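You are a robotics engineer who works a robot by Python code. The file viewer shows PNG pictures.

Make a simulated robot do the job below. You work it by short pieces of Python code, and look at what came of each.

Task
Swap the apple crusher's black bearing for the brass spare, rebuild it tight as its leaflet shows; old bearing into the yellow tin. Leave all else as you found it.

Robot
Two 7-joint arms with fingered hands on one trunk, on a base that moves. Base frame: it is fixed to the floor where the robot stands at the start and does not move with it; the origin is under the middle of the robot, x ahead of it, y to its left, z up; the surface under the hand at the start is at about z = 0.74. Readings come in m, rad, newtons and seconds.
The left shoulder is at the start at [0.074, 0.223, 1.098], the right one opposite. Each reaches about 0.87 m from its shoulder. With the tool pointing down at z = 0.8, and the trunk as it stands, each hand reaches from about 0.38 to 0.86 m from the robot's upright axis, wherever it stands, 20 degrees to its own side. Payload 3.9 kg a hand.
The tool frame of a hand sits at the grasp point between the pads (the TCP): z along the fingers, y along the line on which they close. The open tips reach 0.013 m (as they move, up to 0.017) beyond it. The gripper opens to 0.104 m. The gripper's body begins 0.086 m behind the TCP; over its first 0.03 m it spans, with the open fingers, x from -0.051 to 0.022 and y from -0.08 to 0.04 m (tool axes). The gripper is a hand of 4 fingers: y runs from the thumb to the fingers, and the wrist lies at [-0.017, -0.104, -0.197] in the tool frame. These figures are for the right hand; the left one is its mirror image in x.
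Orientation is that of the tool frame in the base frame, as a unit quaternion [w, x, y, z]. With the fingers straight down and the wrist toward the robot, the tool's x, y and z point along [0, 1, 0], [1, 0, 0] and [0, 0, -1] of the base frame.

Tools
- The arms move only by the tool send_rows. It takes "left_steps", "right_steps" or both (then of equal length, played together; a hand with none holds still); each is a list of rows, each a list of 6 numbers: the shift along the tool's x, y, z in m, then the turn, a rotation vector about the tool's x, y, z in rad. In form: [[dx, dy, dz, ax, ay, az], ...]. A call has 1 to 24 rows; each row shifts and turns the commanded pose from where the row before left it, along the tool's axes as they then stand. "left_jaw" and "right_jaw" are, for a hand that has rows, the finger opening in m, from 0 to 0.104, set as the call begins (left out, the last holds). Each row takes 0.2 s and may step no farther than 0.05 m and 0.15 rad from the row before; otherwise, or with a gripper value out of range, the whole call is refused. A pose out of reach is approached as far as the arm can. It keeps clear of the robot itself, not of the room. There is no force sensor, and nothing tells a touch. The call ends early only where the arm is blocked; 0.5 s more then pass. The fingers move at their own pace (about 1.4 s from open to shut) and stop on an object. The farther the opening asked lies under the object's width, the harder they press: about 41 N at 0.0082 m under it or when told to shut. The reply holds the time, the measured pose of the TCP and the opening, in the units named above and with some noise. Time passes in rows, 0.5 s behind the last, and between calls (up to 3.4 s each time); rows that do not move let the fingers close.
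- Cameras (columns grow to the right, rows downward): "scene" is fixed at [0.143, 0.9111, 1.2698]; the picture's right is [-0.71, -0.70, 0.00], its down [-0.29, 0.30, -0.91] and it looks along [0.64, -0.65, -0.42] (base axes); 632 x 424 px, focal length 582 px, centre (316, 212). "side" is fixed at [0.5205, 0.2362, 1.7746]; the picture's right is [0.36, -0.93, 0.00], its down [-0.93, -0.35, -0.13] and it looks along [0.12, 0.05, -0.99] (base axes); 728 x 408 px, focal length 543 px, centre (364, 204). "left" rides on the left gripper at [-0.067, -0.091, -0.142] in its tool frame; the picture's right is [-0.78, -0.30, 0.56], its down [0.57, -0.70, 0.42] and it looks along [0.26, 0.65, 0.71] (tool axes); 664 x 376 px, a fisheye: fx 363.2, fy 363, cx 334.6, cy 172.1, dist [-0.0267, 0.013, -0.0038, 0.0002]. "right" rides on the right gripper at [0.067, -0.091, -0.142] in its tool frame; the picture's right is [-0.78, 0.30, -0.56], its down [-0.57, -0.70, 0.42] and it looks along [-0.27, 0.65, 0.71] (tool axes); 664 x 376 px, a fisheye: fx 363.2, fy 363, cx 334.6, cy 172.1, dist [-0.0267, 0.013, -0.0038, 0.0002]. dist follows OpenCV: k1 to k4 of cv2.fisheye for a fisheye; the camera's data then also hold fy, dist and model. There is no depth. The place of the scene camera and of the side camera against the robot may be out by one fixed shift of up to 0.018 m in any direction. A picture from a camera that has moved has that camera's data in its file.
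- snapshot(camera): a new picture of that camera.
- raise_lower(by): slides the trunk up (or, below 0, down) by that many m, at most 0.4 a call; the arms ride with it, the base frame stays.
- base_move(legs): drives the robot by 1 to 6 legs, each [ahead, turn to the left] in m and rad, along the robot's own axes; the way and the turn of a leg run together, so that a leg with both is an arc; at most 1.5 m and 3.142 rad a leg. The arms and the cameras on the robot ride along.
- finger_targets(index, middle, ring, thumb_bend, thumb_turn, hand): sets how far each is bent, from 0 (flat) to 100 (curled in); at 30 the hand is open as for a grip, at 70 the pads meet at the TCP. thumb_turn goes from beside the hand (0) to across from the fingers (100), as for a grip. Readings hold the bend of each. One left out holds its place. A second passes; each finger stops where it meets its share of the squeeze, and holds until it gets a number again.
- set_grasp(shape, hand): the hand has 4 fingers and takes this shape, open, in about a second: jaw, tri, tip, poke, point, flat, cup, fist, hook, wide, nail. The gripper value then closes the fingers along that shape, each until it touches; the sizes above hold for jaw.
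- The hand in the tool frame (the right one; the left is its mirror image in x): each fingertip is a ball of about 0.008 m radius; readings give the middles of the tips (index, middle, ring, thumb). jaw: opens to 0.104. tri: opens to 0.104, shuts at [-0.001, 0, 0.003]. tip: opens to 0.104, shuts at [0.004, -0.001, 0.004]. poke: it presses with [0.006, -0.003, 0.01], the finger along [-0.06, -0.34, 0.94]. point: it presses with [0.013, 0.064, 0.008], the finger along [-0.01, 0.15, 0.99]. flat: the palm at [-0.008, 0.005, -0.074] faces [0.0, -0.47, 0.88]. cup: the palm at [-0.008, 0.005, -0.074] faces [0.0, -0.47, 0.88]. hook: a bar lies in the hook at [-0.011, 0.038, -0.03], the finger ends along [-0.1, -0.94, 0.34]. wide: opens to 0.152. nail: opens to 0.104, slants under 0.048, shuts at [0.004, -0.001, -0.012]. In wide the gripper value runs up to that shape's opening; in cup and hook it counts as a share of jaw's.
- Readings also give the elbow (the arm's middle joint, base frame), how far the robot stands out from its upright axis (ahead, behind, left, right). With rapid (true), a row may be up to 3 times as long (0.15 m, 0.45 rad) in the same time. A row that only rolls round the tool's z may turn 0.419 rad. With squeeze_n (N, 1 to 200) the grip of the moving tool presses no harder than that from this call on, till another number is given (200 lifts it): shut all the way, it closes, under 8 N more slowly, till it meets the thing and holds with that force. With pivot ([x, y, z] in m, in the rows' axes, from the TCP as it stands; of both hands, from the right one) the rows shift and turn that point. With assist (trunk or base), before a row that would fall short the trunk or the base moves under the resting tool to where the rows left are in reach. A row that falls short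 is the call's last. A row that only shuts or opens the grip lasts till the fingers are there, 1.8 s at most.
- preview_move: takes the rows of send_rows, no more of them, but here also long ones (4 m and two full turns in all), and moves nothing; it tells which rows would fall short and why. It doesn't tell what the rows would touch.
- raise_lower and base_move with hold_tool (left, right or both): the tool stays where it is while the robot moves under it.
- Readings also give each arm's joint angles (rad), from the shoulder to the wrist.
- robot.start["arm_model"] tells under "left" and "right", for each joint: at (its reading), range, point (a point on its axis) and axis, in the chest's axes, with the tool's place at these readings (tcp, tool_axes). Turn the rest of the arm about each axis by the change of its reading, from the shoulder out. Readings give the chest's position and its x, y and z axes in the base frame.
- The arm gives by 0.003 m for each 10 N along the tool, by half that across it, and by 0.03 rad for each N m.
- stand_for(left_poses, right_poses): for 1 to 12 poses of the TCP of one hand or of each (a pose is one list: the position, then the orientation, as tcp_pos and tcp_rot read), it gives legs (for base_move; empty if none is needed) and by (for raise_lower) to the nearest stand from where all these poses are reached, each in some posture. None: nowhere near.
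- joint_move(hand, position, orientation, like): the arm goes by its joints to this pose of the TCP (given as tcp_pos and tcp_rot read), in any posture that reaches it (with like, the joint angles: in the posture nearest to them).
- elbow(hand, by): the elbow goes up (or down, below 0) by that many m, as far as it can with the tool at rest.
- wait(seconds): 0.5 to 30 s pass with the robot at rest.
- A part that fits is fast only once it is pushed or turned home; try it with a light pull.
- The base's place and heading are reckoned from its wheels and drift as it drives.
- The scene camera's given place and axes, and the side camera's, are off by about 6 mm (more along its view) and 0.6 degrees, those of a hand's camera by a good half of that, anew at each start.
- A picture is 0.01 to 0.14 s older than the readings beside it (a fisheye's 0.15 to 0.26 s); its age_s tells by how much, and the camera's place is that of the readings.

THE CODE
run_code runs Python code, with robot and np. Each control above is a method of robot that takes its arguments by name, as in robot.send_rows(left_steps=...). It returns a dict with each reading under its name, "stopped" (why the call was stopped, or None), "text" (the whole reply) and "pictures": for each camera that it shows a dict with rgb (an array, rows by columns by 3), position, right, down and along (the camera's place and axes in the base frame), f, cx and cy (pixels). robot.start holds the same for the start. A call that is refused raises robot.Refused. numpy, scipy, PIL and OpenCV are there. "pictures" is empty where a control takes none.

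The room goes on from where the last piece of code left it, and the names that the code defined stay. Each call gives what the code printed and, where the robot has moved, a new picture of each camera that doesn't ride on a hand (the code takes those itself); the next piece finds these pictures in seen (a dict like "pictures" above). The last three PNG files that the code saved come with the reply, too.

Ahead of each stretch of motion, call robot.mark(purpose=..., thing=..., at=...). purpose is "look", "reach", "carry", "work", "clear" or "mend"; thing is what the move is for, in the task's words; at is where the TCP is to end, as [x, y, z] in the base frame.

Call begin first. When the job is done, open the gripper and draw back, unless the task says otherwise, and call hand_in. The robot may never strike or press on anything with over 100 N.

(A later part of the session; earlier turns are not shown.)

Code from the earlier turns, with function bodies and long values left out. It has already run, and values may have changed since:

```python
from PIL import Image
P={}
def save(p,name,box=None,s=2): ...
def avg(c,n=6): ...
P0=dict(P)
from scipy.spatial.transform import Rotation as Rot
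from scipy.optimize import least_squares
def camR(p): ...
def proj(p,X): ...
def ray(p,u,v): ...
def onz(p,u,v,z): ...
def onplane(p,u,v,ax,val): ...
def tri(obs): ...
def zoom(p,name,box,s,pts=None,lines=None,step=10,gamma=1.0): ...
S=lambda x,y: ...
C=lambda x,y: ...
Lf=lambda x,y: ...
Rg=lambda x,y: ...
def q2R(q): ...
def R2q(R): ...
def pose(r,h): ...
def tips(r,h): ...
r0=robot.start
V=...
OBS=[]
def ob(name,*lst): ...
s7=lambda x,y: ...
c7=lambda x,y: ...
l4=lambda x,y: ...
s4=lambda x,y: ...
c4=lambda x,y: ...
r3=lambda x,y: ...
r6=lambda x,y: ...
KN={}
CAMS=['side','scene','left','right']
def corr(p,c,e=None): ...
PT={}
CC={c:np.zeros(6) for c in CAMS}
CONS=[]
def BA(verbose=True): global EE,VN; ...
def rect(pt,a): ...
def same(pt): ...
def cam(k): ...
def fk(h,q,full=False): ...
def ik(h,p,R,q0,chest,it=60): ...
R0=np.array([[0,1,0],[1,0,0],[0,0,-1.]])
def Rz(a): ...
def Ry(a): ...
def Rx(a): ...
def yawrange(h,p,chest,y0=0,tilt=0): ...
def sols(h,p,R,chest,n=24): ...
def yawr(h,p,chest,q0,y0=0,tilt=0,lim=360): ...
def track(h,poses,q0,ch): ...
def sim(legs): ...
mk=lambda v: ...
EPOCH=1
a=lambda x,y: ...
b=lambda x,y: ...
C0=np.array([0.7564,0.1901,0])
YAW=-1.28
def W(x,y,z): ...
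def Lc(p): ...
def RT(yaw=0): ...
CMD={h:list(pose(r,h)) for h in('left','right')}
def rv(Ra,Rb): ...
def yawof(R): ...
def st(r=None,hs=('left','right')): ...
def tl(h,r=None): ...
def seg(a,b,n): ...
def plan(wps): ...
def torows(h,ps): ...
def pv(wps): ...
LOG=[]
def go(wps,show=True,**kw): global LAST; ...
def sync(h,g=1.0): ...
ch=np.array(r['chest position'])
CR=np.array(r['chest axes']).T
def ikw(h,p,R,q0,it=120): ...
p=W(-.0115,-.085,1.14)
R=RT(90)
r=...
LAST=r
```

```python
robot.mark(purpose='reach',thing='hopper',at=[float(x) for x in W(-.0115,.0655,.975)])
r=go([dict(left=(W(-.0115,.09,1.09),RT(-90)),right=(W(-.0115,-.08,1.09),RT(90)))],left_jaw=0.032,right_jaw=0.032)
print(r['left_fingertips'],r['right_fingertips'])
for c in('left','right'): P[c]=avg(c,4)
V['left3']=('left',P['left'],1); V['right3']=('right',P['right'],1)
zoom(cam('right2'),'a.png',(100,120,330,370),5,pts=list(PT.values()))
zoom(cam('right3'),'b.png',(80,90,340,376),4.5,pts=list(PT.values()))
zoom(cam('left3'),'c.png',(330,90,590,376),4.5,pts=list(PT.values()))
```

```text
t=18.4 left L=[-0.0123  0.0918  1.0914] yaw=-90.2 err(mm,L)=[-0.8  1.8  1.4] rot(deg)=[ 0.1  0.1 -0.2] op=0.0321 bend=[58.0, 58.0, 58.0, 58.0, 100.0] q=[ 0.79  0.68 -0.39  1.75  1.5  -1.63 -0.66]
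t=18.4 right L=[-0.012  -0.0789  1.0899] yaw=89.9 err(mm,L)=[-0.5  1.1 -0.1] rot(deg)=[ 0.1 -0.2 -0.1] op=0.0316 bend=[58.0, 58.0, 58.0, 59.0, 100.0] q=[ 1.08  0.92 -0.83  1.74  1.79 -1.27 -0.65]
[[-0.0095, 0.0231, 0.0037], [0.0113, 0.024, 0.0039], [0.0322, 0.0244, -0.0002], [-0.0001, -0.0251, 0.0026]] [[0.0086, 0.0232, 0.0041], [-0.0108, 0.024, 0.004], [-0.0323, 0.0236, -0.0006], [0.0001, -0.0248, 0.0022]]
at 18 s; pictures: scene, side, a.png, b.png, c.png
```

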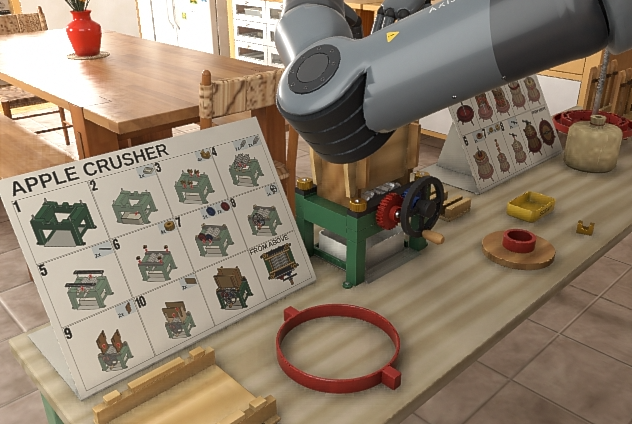

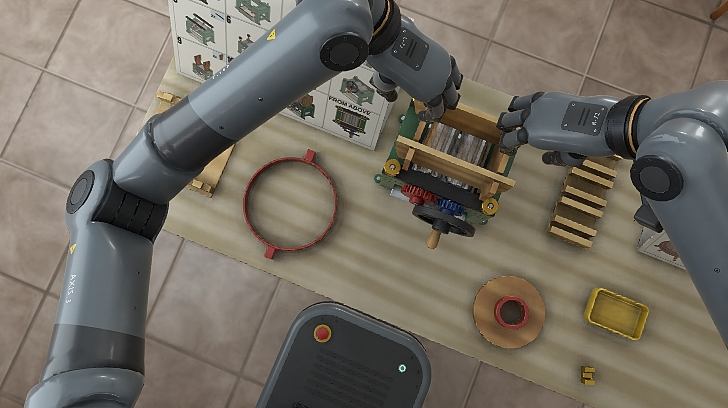

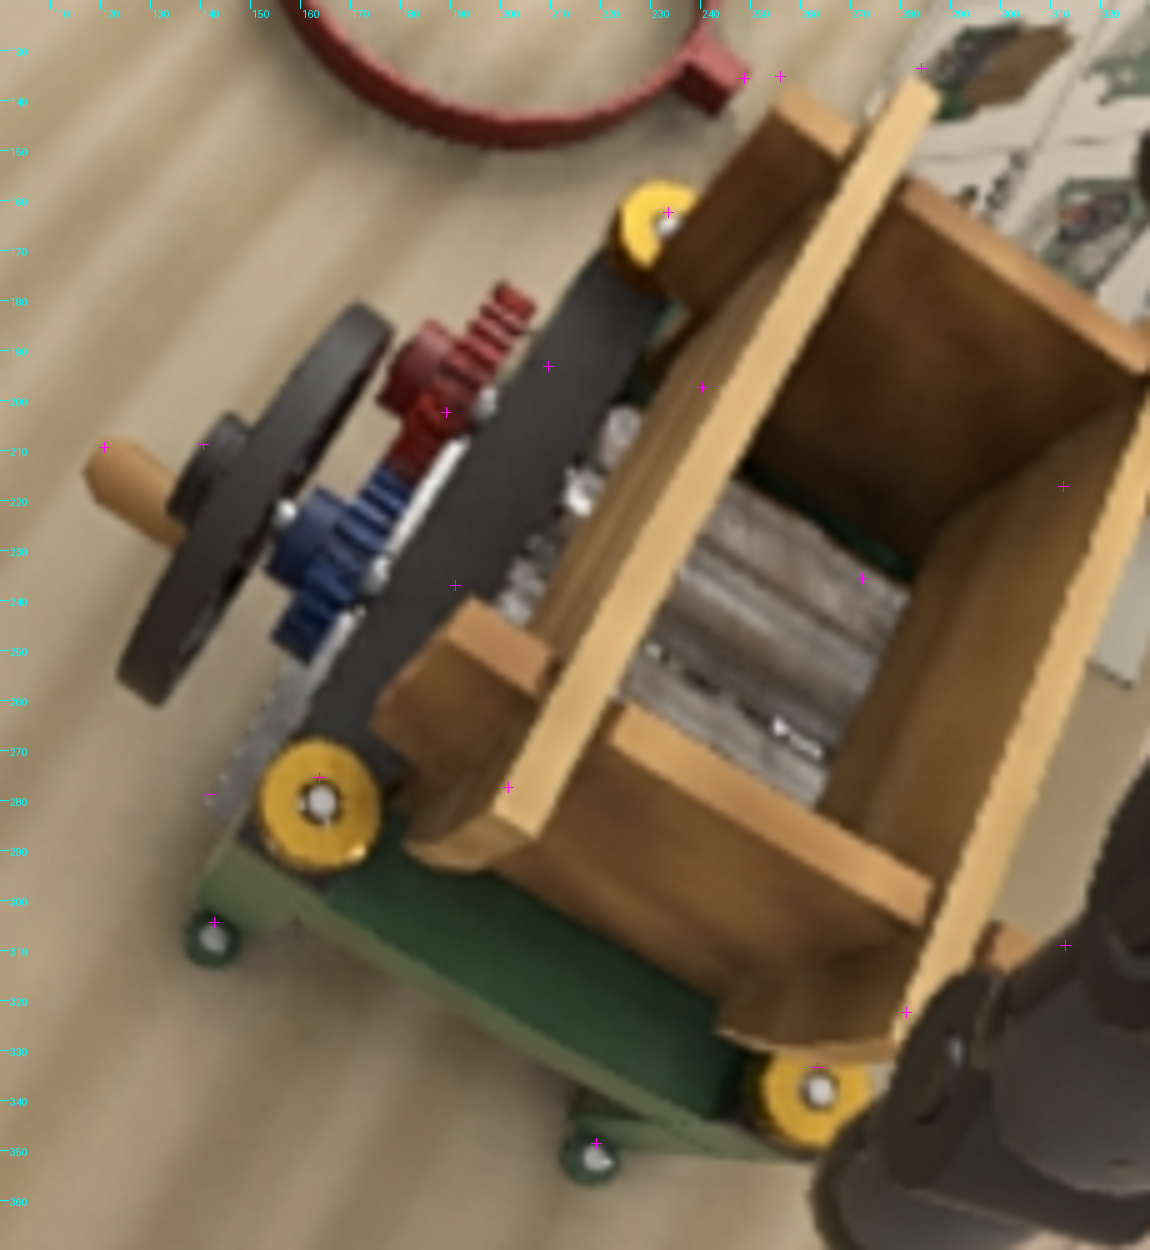

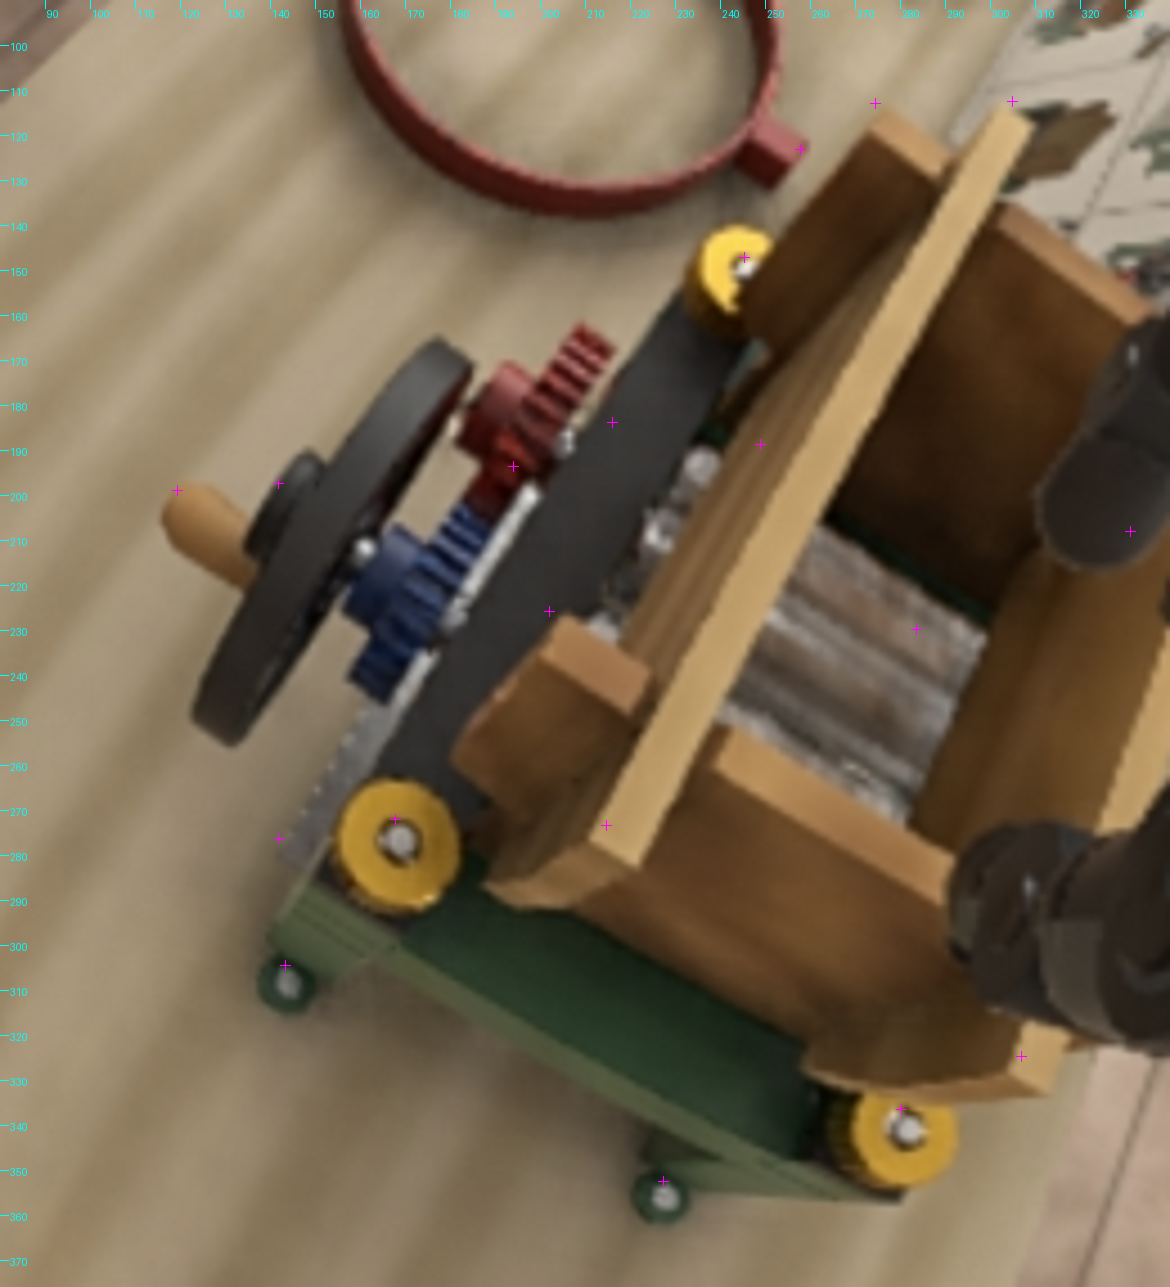

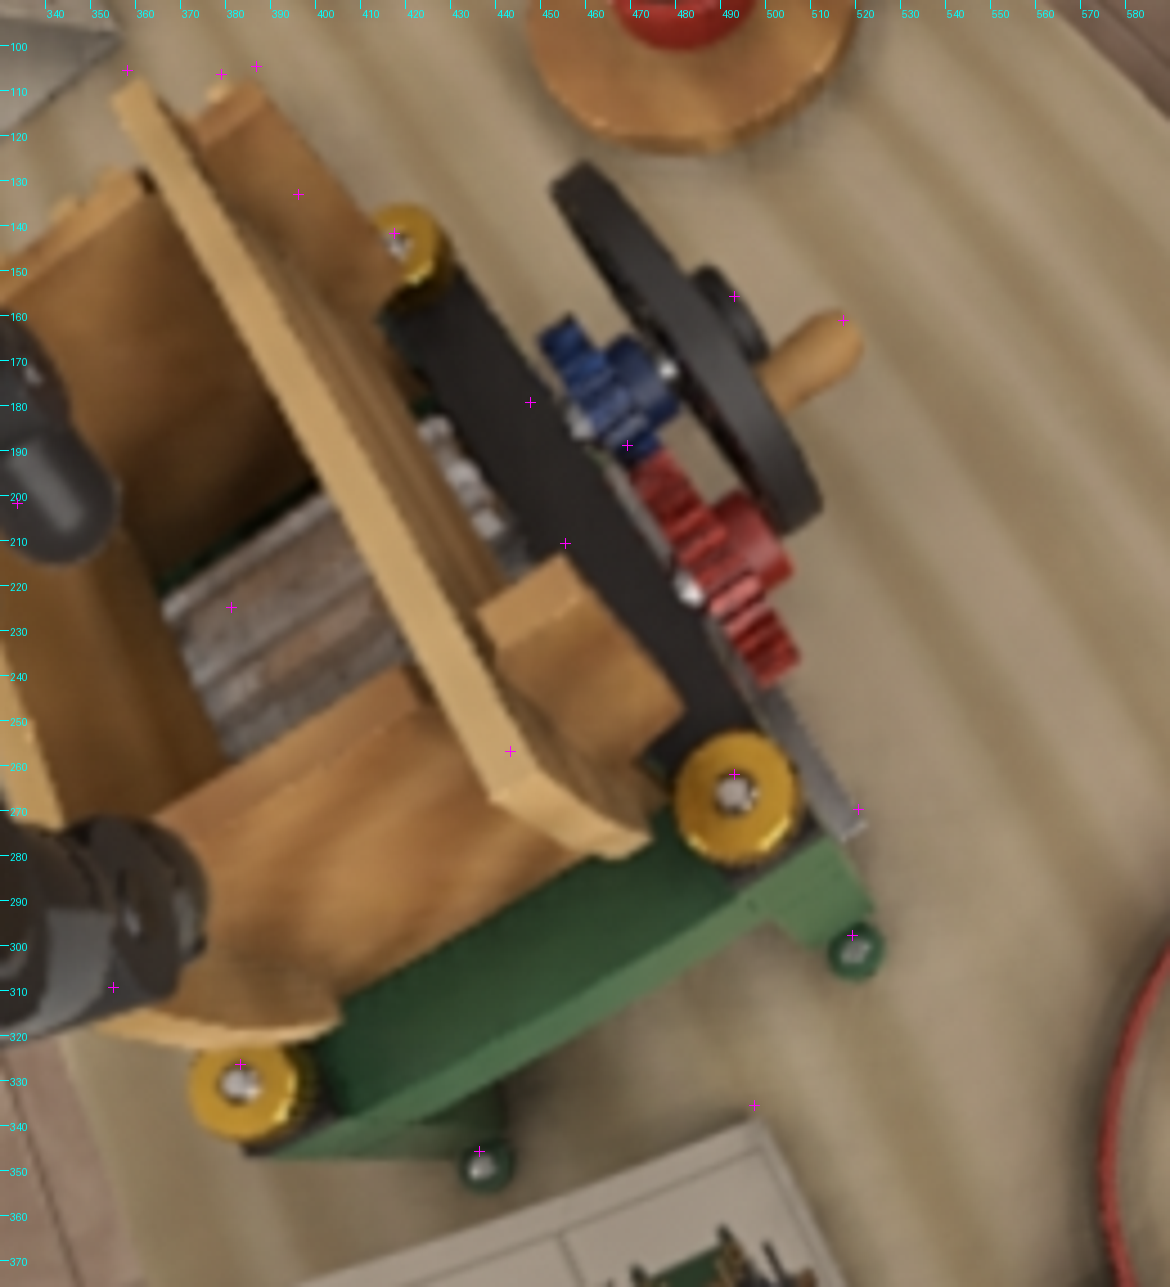

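```python
a=lambda x,y:('right2',100+x/5,120+y/5); b=lambda x,y:('right3',80+x/4.5,90+y/4.5); c=lambda x,y:('left3',330+x/4.5,90+y/4.5)
ob('nutFR',a(321,803),b(399,840),c(396,245)); ob('nutBR',a(820,1091),b(906,1130)); ob('nutFL',a(668,225),b(746,268),c(736,794)); ob('nutBL',c(239,1084))
ob('boltFR',a(213,939),b(287,984)); ob('boltBR',a(595,1158),b(662,1197)); ob('boltFL',c(855,951)); ob('boltBL',c(482,1167))
ob('fbR',a(516,823),b(616,854),c(124,88)); ob('fbL',a(930,82),b(1021,111),c(511,787)); ob('bbR',b(1030,1086))
ob('sFL',a(784,96),b(878,115),c(572,571)); ob('sFR',a(457,617),b(553,638),c(255,90)); ob('leafR',c(757,1117)); ob('lugB',a(750,76),b(807,146))
ob('hubD',('right2',22.5,307,1.0))
BA()
```

```text
cost 63.97978035696181 e [-0.0012  0.0072  0.0027]
side [-0.0148 -0.0032  0.005  -0.0016 -0.0074  0.0034]
scene [-0.0096  0.0019 -0.0281 -0.0077 -0.0099  0.0016]
left [-0.0007 -0.0013  0.0032 -0.0023 -0.0041  0.0009]
right [ 0.001  -0.0019  0.0058 -0.0099 -0.0008  0.0011]
[('rack0L', 'scene0', array([2. , 0.2])), ('lugF', 'left1', array([3.1, 0.6])), ('hubD', 'right2', array([ 0.1, -1.4]))]
bbL [0.802  0.2793 0.9878]
bbR [0.7981 0.0969 0.9876]
boltBL [0.8263 0.2953 0.7437]
boltBR [0.8206 0.0804 0.7436]
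boltFL [0.6984 0.2986 0.7437]
boltFR [0.6928 0.0836 0.7437]
fbL [0.7226 0.2814 0.9878]
fbR [0.7184 0.0985 0.9878]
handle [0.6038 0.1657 0.8122]
hubD [ 0.5484 -0.0139  0.7738]
hubW [0.6314 0.1653 0.8611]
leafR [0.7468 0.3257 0.7419]
leafT [0.8965 0.321  1.003 ]
lugB [0.7012 0.4354 0.759 ]
lugF [0.4824 0.4372 0.7588]
nutBL [0.826  0.2742 0.891 ]
nutBR [0.822  0.1017 0.891 ]
nutFL [0.6976 0.2772 0.891 ]
nutFR [0.6937 0.1048 0.8911]
plateL [0.6775 0.2658 0.7386]
plateR [0.6742 0.1173 0.7387]
rack0L [ 0.7184 -0.0351  0.7673]
rack0R [ 0.7164 -0.1124  0.7674]
rack7L [ 0.92   -0.0396  0.7673]
rack7R [ 0.9172 -0.1172  0.7674]
sBL [0.826  0.2536 0.9878]
sBR [0.8223 0.1222 0.9886]
sFL [0.697  0.2559 0.9879]
sFR [0.6943 0.1241 0.988 ]
at 18 s; pictures: none, as the robot has not moved
```

```python
def mount(h,r,p):
    t,R=pose(r,h); return R.T@(p['position']-t),R.T@camR(p)
print(mount('right',LAST,P['right'])); print(mount('left',LAST,P['left'])); print(mount('right',r0,P0['right'])); print(mount('left',r0,P0['left']))
mp,mR=mount('right',r0,P0['right']); 
NOM={'right':dict(P0['right'],position=np.array([0.067,-0.091,-0.142]),right=mR[:,0],down=mR[:,1],along=mR[:,2])}
Mx=np.array([-1,1,1.])
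NOM['left']=dict(P0['left'],position=NOM['right']['position']*Mx,right=-mR[:,0]*Mx,down=mR[:,1]*Mx,along=mR[:,2]*Mx)
MIR=[((327.5,166.3),(340.3,165.3),.22),((356.8,188.8),(311.3,187.5),.225),((310.4,216.7),(356.7,215.6),.195),((290.7,272.7),(376.2,271.3),.165)]
import inspect
def mirres(cc):
    cr=corr(NOM['right'],cc['right']); cl=corr(NOM['left'],cc['left'])
    return np.concatenate([proj(cl,(cr['position']+ray(cr,*a)*d)*Mx)-b for a,b,d in MIR])/0.8
def BA(verbose=True,show=None):
    names=sorted({o[0] for o in OBS}-set(KN))
    hv=[k for k in V if V[k][0] in('left','right') and any(o[1]==k for o in OBS)]
    for n in names:
        if n not in PT:
            oo=[(cam(o[1]),o[2],o[3]) for o in OBS if o[0]==n]
            PT[n]=tri(oo)[0] if len(oo)>1 else onz(*oo[0],0.88)
    x0=np.concatenate([CC[c] for c in CAMS]+[EE]+[VN.get(k,np.zeros(6)) for k in hv]+[PT[n] for n in names])
    byv={k:[o for o in OBS if o[1]==k] for k in V}
    def unpack(x):
        cc={c:x[6*i:6*i+6] for i,c in enumerate(CAMS)}; e=x[24:27]; vn={k:x[27+6*i:33+6*i] for i,k in enumerate(hv)}
        pt=dict(zip(names,x[27+6*len(hv):].reshape(-1,3))); pt.update(KN); return cc,e,vn,pt
    def res(x,det=False):
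        cc,e,vn,pt=unpack(x); r=[]; D=[]
        for k,(c,p,ep) in V.items():
            if not byv[k]: continue
            q=corr(p,cc[c]+(vn[k] if k in vn else 0),e if (k in vn and ep!=EPOCH) else None)
            uv=proj(q,np.array([pt[o[0]] for o in byv[k]]))-np.array([o[2:4] for o in byv[k]])
            r.append((uv/np.array([o[4] for o in byv[k]])[:,None]).ravel())
            if det: D+= [(o[0],k,w.round(1)) for o,w in zip(byv[k],uv)]
        if det: return D
        for c in CAMS:
            r.append(cc[c]/(np.array([.015,.015,.02,.01,.01,.01]) if c in('side','scene') else np.array([.002,.002,.004,.006,.006,.006])))
        r.append(e/np.array([.01,.01,.01])); r.append(mirres(cc))
        for k in hv: r.append(vn[k]/np.array([.0007]*3+[.002]*3))
        for f in CONS: r.append(np.atleast_1d(f(pt)))
        return np.concatenate(r)
    s=least_squares(res,x0,loss='soft_l1',f_scale=2,x_scale=1e-3)
    cc,e,vn,pt=unpack(s.x); CC.update(cc); PT.update(pt); VN.update(vn); EE[:]=e
    if verbose:
        print('cost',s.cost,'e',e,'mir',mirres(cc).round(1)); [print(c,CC[c]) for c in CAMS]
        print([d for d in res(s.x,True) if np.abs(d[2]).max()>1.2])
        for n in (show or names): print(n,PT[n],Lc(PT[n]))
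def refit():
    global C0,YAW
    n=[PT['nut'+k] for k in('FL','FR','BL','BR')]; C0=np.mean(n,0)*[1,1,0]
    d=(n[0]-n[1]+n[2]-n[3]); YAW=float(np.degrees(np.arctan2(-d[0],d[1]))); print('C0',C0,'YAW',YAW)
EE=EE.copy()
BA(False); refit(); BA(show=['nutFL','nutBR','sFL','sFR','sBL','sBR','fbL','bbR','hubW','plateL','rack0L','rack7R','leafT','leafR','handle'])
```

```text
(array([ 0.0676, -0.0907, -0.1439]), array([[-0.7749, -0.574 , -0.2645],
       [ 0.2973, -0.7005,  0.6488],
       [-0.5577,  0.4242,  0.7134]]))
(array([-0.0673, -0.0908, -0.1421]), array([[-0.7758,  0.5721,  0.2659],
       [-0.2951, -0.7015,  0.6488],
       [ 0.5576,  0.4248,  0.7131]]))
(array([ 0.0668, -0.0922, -0.1435]), array([[-0.7769, -0.5717, -0.264 ],
       [ 0.2962, -0.7017,  0.6479],
       [-0.5557,  0.4252,  0.7144]]))
(array([-0.067 , -0.0915, -0.1423]), array([[-0.7751,  0.5737,  0.2649],
       [-0.2979, -0.7015,  0.6474],
       [ 0.5572,  0.4229,  0.7146]]))
C0 [0.7603 0.1896 0.    ] YAW -1.1418286881286828
cost 62.92350323409998 e [-0.0012  0.0065  0.002 ] mir [ 0.5  0.7  0.5  0.8  0.5 -0.  -0.6 -0.8]
side [-0.0159 -0.0031  0.0044 -0.0018 -0.0063  0.001 ]
scene [-0.0085  0.003  -0.0295 -0.0078 -0.0114  0.0002]
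left [ 0.0005 -0.0005  0.0038 -0.0041 -0.0048 -0.0013]
right [ 0.0014 -0.0019  0.0058 -0.009  -0.0014 -0.0014]
[('rack0L', 'scene0', array([2. , 0.1])), ('lugF', 'left1', array([2.9, 0.9])), ('hubD', 'right2', array([ 0.1, -1.4]))]
nutFL [0.6977 0.2773 0.8898] [-0.0643  0.0865  0.8898]
nutBR [0.8229 0.1018 0.8899] [ 0.0643 -0.0865  0.8899]
sFL [0.6971 0.2562 0.987 ] [-0.0646  0.0653  0.987 ]
sFR [0.6948 0.1242 0.987 ] [-0.0642 -0.0667  0.987 ]
sBL [0.8264 0.2542 0.9867] [0.0648 0.0659 0.9867]
sBR [0.8231 0.1224 0.9876] [ 0.0641 -0.0659  0.9876]
fbL [0.7227 0.2817 0.9869] [-0.0394  0.0914  0.9869]
bbR [0.7989 0.097  0.9867] [ 0.0405 -0.0918  0.9867]
hubW [0.6316 0.1651 0.86  ] [-0.1282 -0.027   0.86  ]
plateL [0.6776 0.2658 0.7371] [-0.0842  0.0746  0.7371]
rack0L [ 0.7193 -0.0359  0.7659] [-0.0365 -0.2262  0.7659]
rack7R [ 0.919  -0.1178  0.7659] [ 0.1648 -0.3042  0.7659]
leafT [0.8968 0.322  1.002 ] [0.1339 0.1351 1.002 ]
leafR [0.7468 0.326  0.7404] [-0.0162  0.1361  0.7404]
handle [0.6039 0.1655 0.811 ] [-0.1559 -0.0272  0.811 ]
at 18 s; pictures: none, as the robot has not moved
```

```python
sync('left',0.5); sync('right',0.3)
w=[dict(left=(W(-.012,.0657,1.02),RT(-90)),right=(W(-.012,-.0663,1.02),RT(90)),v=.03),dict(left=(W(-.012,.0657,.971),None),right=(W(-.012,-.0663,.971),None),v=.017)]
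pv(w)
r=go(w)
for c in('left','right'): P[c]=avg(c,2)
def cc_(c): return corr(P[c],CC[c])
def two(name='a.png',bl=(250,60,600,376),br=(64,60,414,376),s=2.2,**kw):
    a=zoom(cc_('left'),None,bl,s,step=20,**kw); b=zoom(cc_('right'),None,br,s,step=20,**kw)
    im=Image.new('RGB',(a.width+b.width,max(a.height,b.height))); im.paste(a,(0,0)); im.paste(b,(a.width,0)); im.save(name)
two()
```

```text
6 every row is in reach
left fingertips at the last pose, as now bent (base frame): [[0.741, 0.231, 0.968], [0.761, 0.231, 0.968], [0.782, 0.23, 0.972], [0.751, 0.28, 0.969]]
right fingertips at the last pose, as now bent (base frame): [[0.738, 0.148, 0.968], [0.758, 0.147, 0.968], [0.779, 0.147, 0.972], [0.746, 0.1, 0.969]]
t=20.2 left L=[-0.0116  0.066   0.9722] yaw=-90.1 err(mm,L)=[0.4 0.3 1.2] rot(deg)=[ 0.   0.2 -0.1] op=0.0321 bend=[58.0, 58.0, 58.0, 58.0, 100.0] q=[ 0.67  0.59 -0.53  1.65  1.35 -1.44 -0.8 ]
t=20.2 right L=[-0.0124 -0.0663  0.9718] yaw=89.9 err(mm,L)=[-0.4  0.   0.8] rot(deg)=[ 0.   0.  -0.1] op=0.0316 bend=[58.0, 58.0, 58.0, 59.0, 100.0] q=[ 0.96  0.81 -0.96  1.64  1.66 -1.11 -0.76]
at 20 s; pictures: scene, side, a.png
```

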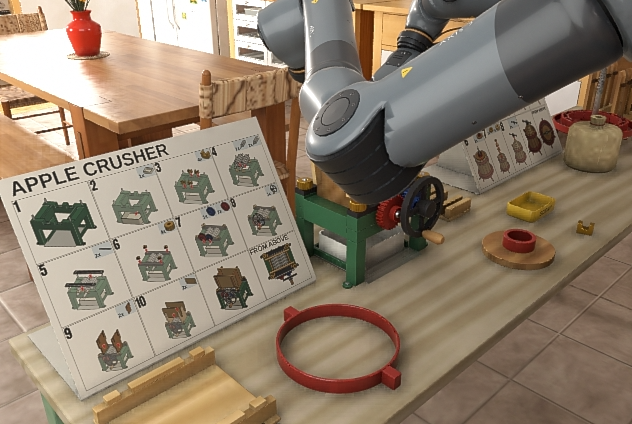

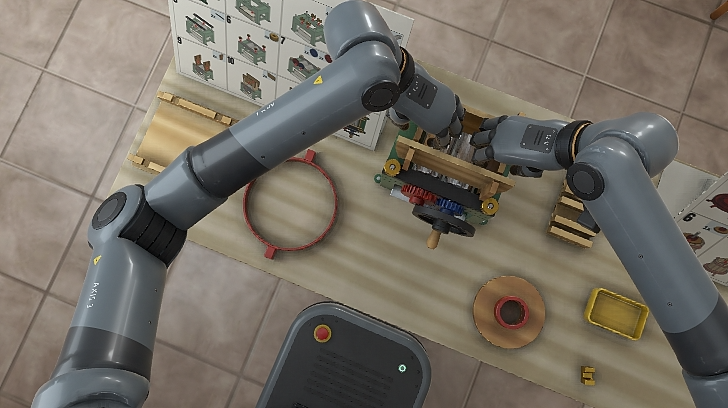

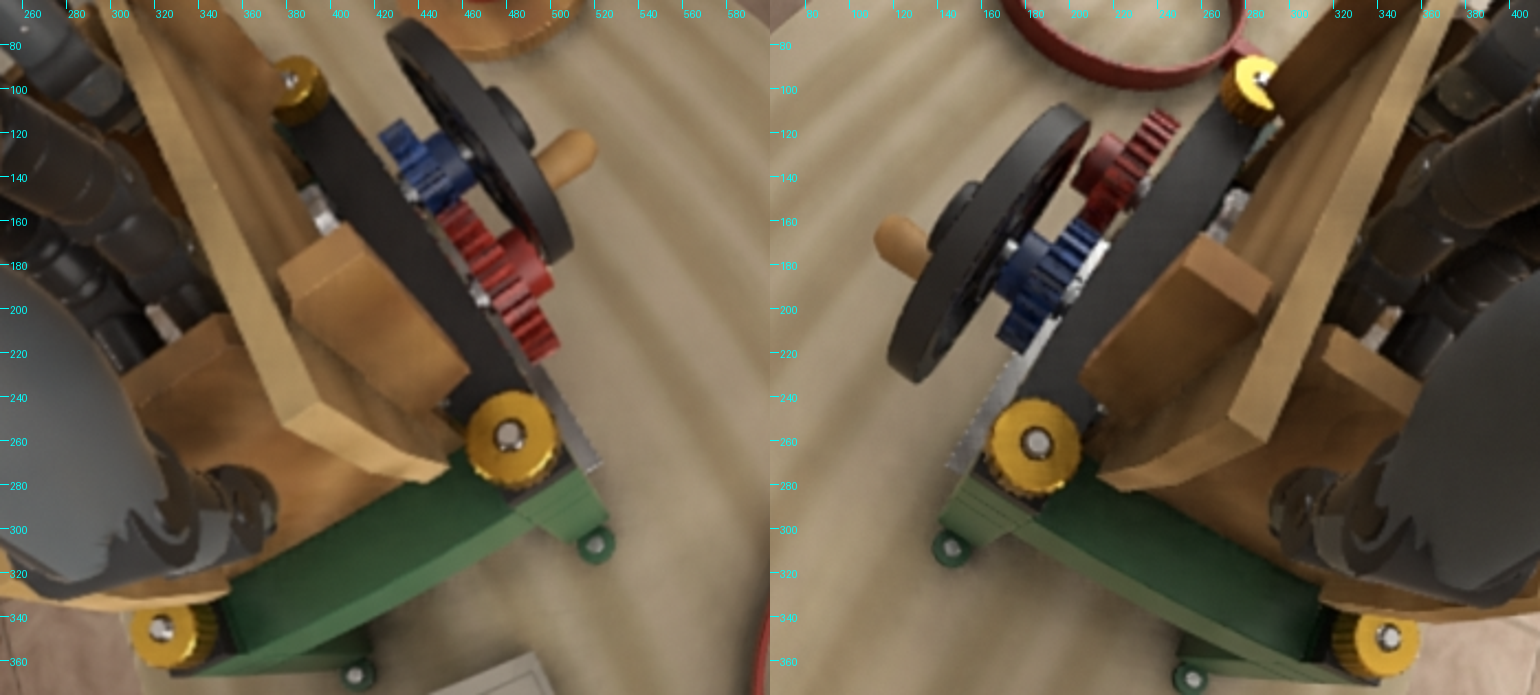

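```python
V['left4']=('left',P['left'],1); V['right4']=('right',P['right'],1)
def hold(hs,n=1,**kw): return go([dict({h:(CMD[h][0],None) for h in hs},n=n)],**kw)
r=hold(['left','right'],left_jaw=0.0,right_jaw=0.0,squeeze_n=30)
print(tl('left'),tl('right')); print(r['left_fingertips'],r['right_fingertips'])
for c in('left','right'): P[c]=avg(c,3)
HOP0={h:(CMD[h][0].copy(),CMD[h][1].copy()) for h in CMD}; PH0=dict(P); RH0=r
two()
zoom(cam('left4'),'b.png',(300,70,540,376),4,pts=list(PT.values()))
zoom(cam('right4'),'c.png',(130,70,370,376),4,pts=list(PT.values()))
```

```text
t=21.9 left L=[-0.0114  0.0655  0.9724] yaw=-89.7 err(mm,L)=[ 0.6 -0.2  1.4] rot(deg)=[0.  0.  0.3] op=0.0046 bend=[70.0, 69.0, 69.0, 67.0, 100.0] q=[ 0.67  0.59 -0.53  1.66  1.34 -1.44 -0.79]
t=21.9 right L=[-0.0127 -0.0643  0.9717] yaw=89.9 err(mm,L)=[-0.7  2.   0.7] rot(deg)=[ 0.1 -0.  -0.1] op=0.0042 bend=[69.0, 69.0, 69.0, 67.0, 100.0] q=[ 0.96  0.81 -0.96  1.64  1.66 -1.12 -0.76]
[[-0.0188  0.0564  0.9684]
 [ 0.0003  0.0571  0.968 ]
 [ 0.0187  0.0562  0.9717]
 [-0.0111  0.0774  0.9684]] [[-0.0198 -0.0562  0.9679]
 [-0.0013 -0.0559  0.9676]
 [ 0.0171 -0.0558  0.9716]
 [-0.0128 -0.0774  0.9689]]
[[-0.0074, 0.009, 0.004], [0.0117, 0.0085, 0.0044], [0.0301, 0.0095, 0.0007], [0.0004, -0.0119, 0.004]] [[0.0071, 0.008, 0.0038], [-0.0114, 0.0084, 0.0041], [-0.0298, 0.0085, 0.0001], [0.0, -0.0131, 0.0028]]
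at 22 s; pictures: scene, side, a.png, b.png, c.png
```

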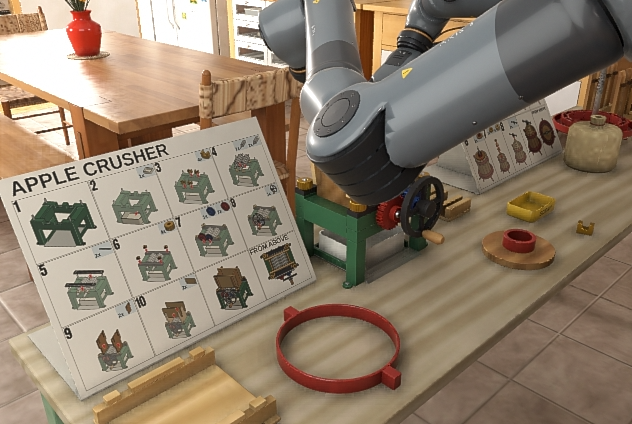

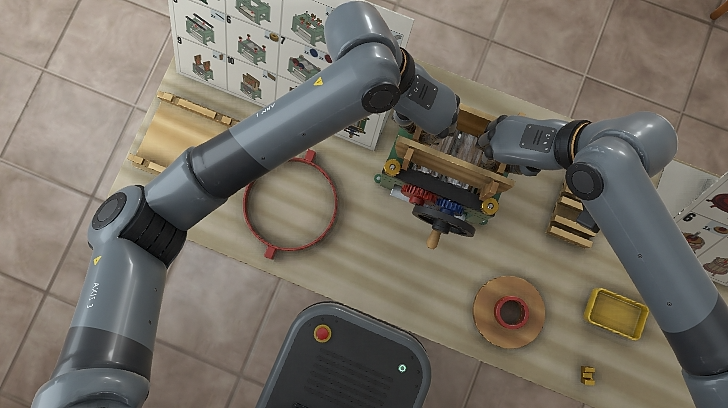

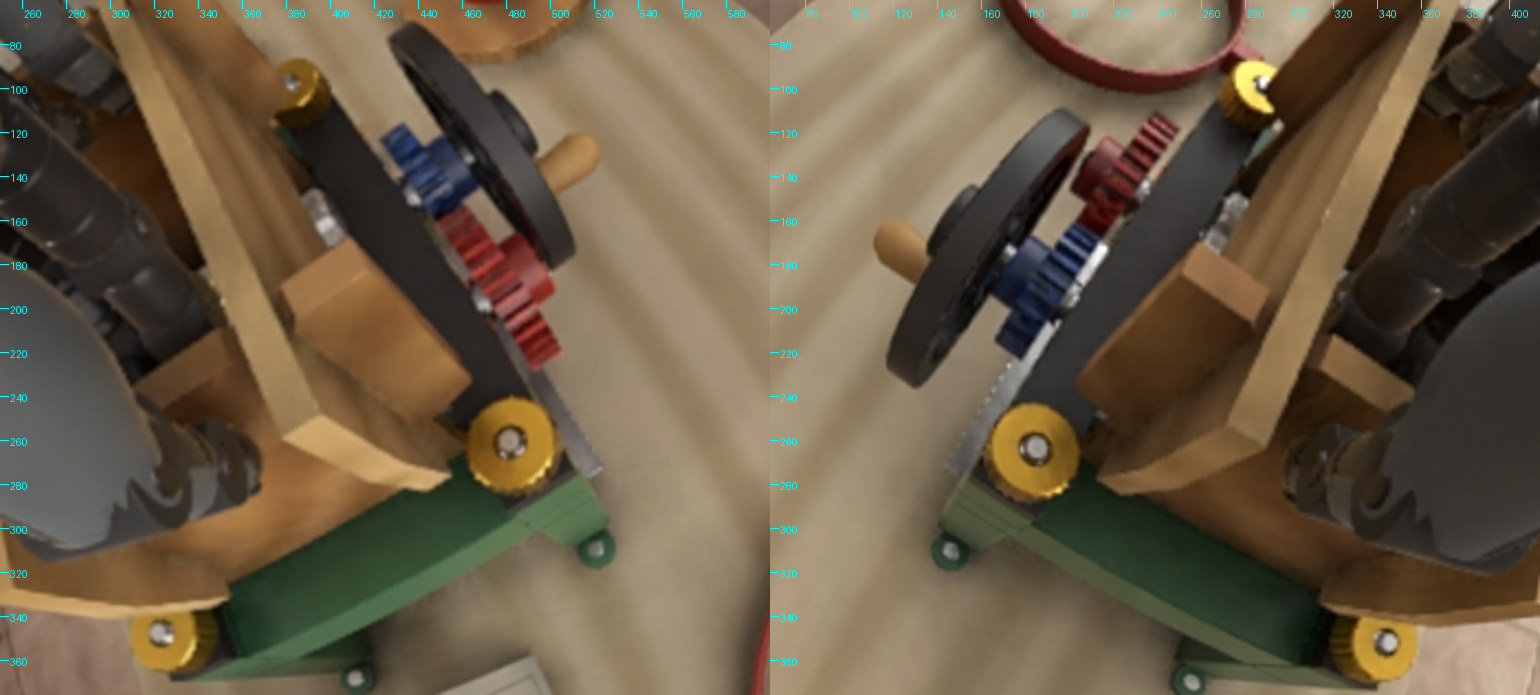

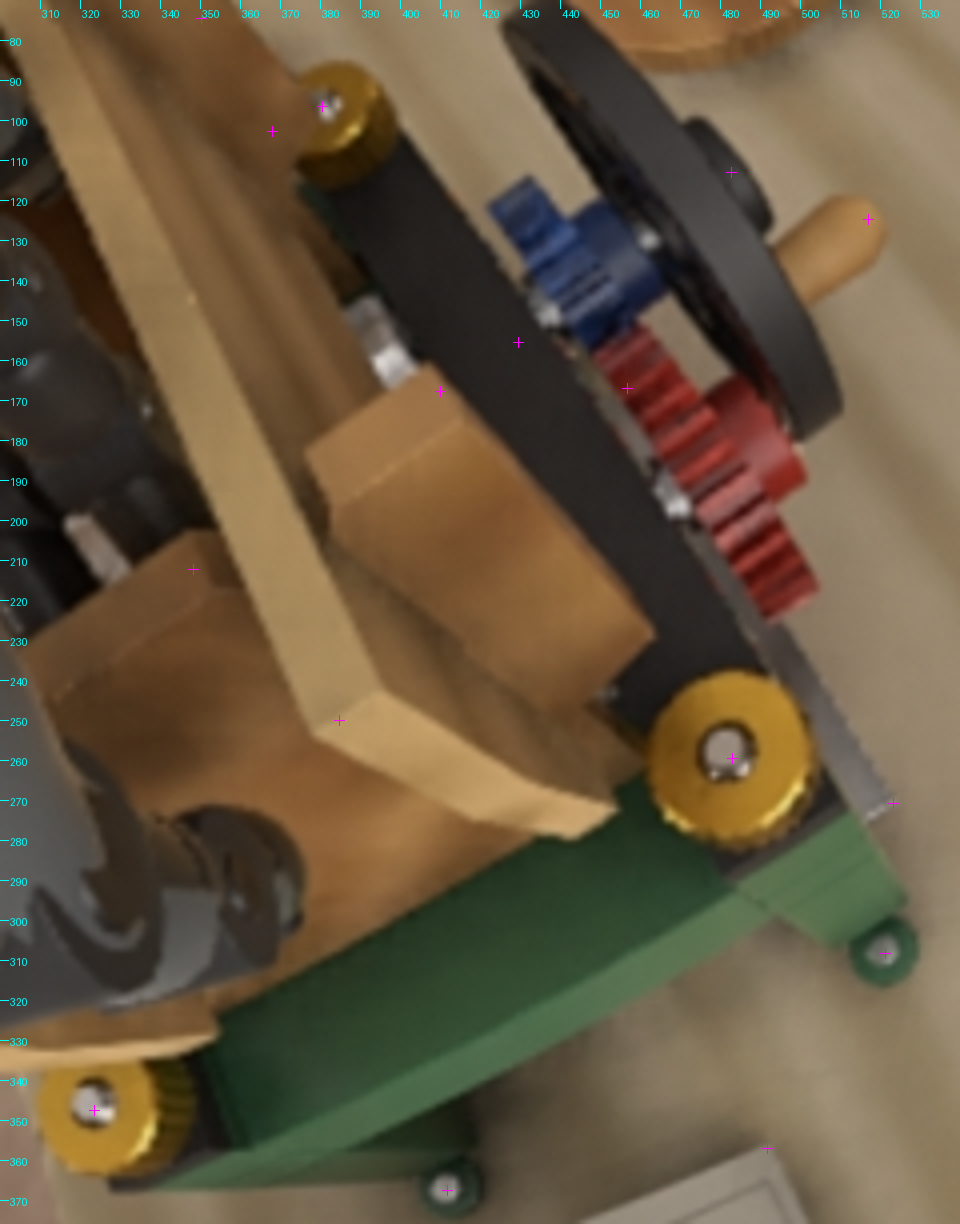

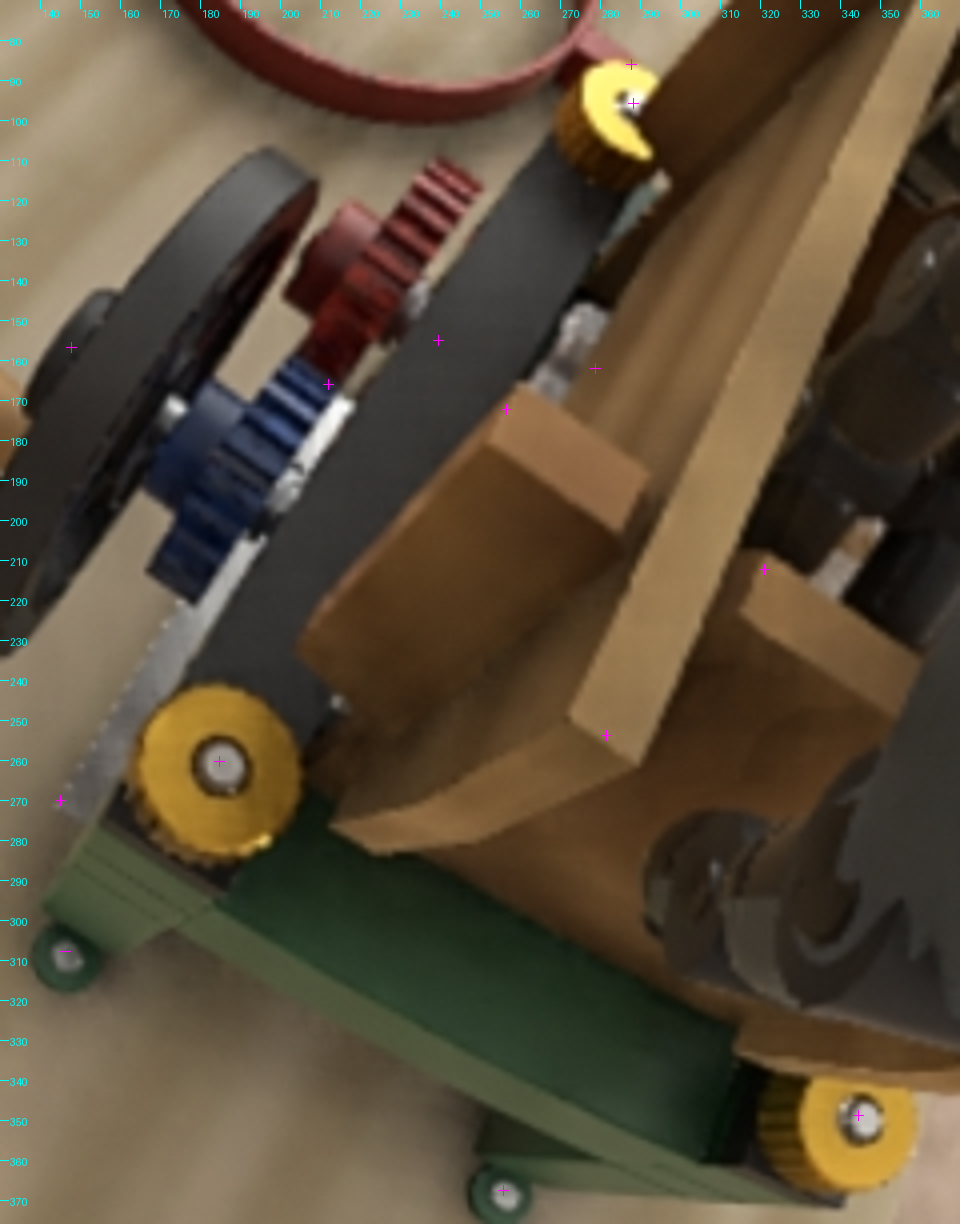

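```python
a=lambda x,y:('left4',300+x/4,70+y/4); b=lambda x,y:('right4',130+x/4,70+y/4)
ob('nutFL',a(727,752),b(629,103)); ob('nutFR',a(326,104),b(222,766)); ob('nutBL',a(94,1106)); ob('nutBR',b(862,1118))
ob('boltFL',a(884,950)); ob('boltBL',a(446,1189)); ob('boltFR',b(67,957)); ob('boltBR',b(504,1195)); ob('leafR',a(768,1146))
def both(d,**kw): return dict({h:(HOP0[h][0]+Rz(YAW)@np.array(d,float),HOP0[h][1]) for h in HOP0},**kw)
robot.mark(purpose='carry',thing='hopper',at=[float(x) for x in W(-.24,-.066,.85)])
r=go([both([0,0,.012],v=.003),both([0,0,.03],v=.006)])
print(r['left_fingertips'],r['right_fingertips'])
for c in('left','right'): P[c]=avg(c,3)
two()
```

```text
t=23.7 left L=[-0.0125  0.0648  1.0017] yaw=-89.8 err(mm,L)=[-0.5 -0.9  0.7] rot(deg)=[-0.1  0.1  0.2] op=0.0019 bend=[70.0, 69.0, 69.0, 68.0, 100.0] q=[ 0.7   0.61 -0.5   1.69  1.37 -1.48 -0.75]
t=23.7 right L=[-0.0124 -0.0658  1.0016] yaw=90.0 err(mm,L)=[-0.4  0.5  0.6] rot(deg)=[ 0.2 -0.  -0. ] op=0.0017 bend=[70.0, 70.0, 70.0, 67.0, 100.0] q=[ 0.98  0.84 -0.92  1.67  1.68 -1.16 -0.73]
[[-0.0077, 0.0084, 0.004], [0.0117, 0.0085, 0.0044], [0.0298, 0.0092, -0.0002], [0.0015, -0.01, 0.0015]] [[0.0071, 0.008, 0.0038], [-0.0115, 0.0076, 0.0046], [-0.0298, 0.0085, 0.0001], [0.0002, -0.0104, 0.0019]]
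at 24 s; pictures: scene, side, a.png
```

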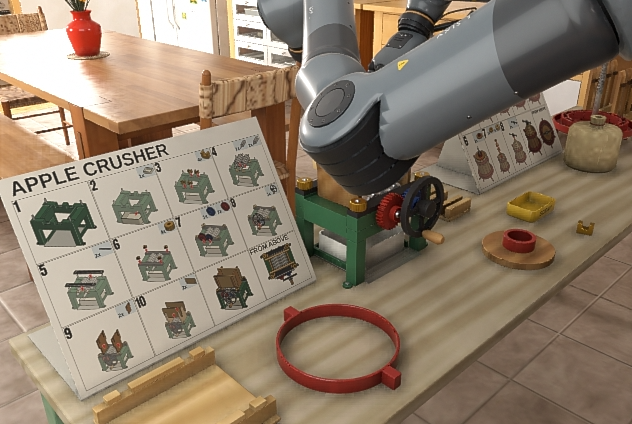

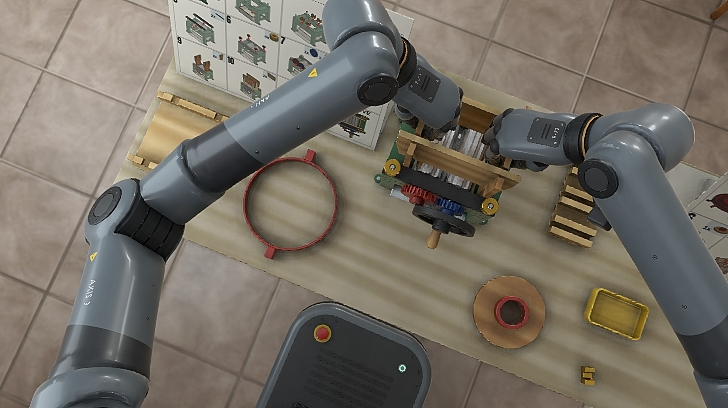

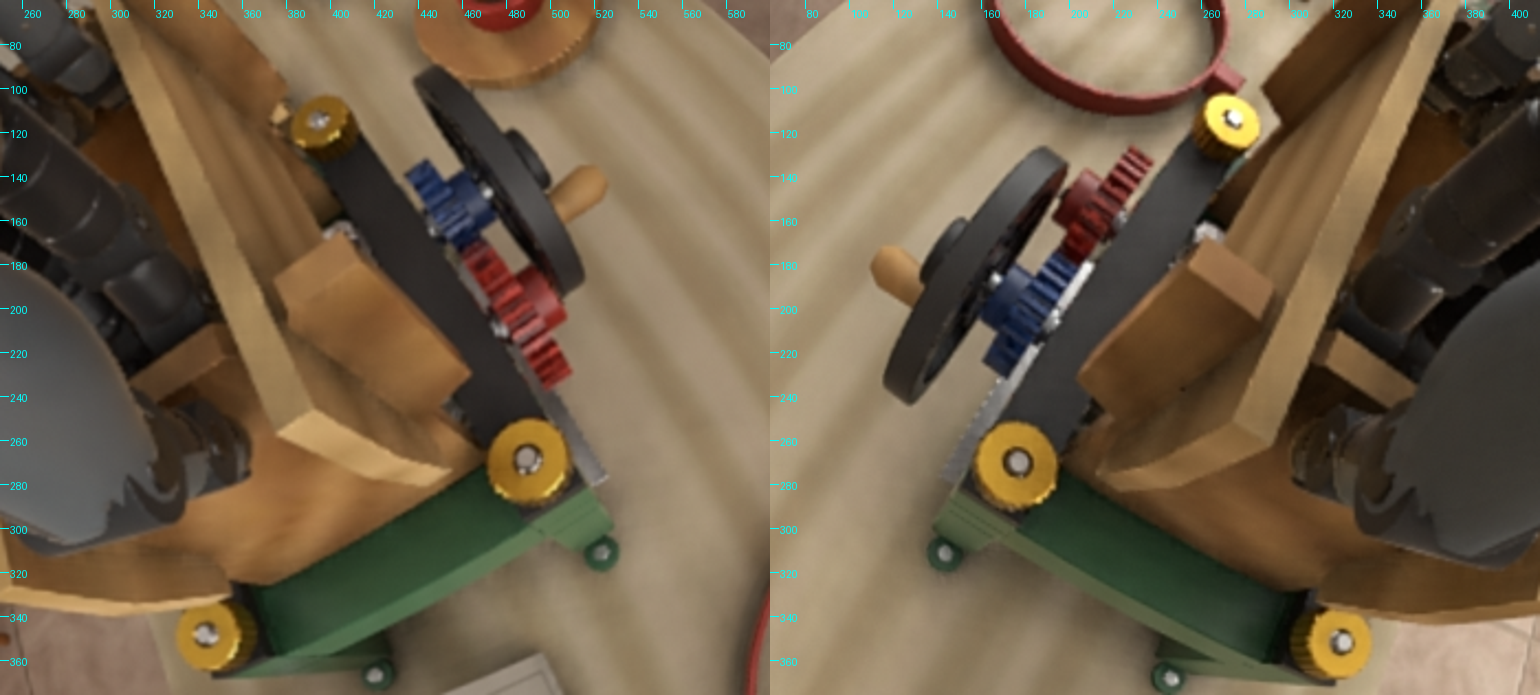

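```python
PH1=dict(P); zoom(avg('scene',4),'b.png',(285,160,455,260),7)
r=go([both([0,0,.06],v=.01),both([0,0,.095],v=.015)])
for c in('left','right'): P[c]=avg(c,3)
two(); P['scene']=avg('scene',4); zoom(P['scene'],'c.png',(285,130,455,260),7)
```

```text
t=25.3 left L=[-0.0107  0.0651  1.0664] yaw=-89.8 err(mm,L)=[ 1.3 -0.6  0.4] rot(deg)=[-0.1  0.1  0.2] op=0.0019 bend=[70.0, 70.0, 70.0, 68.0, 100.0] q=[ 0.78  0.63 -0.44  1.73  1.44 -1.57 -0.66]
t=25.3 right L=[-0.011  -0.0656  1.0664] yaw=90.0 err(mm,L)=[1.  0.7 0.4] rot(deg)=[ 0.1 -0.  -0. ] op=0.0017 bend=[70.0, 70.0, 70.0, 67.0, 100.0] q=[ 1.06  0.87 -0.87  1.71  1.75 -1.24 -0.66]
at 25 s; pictures: scene, side, b.png, a.png, c.png
```

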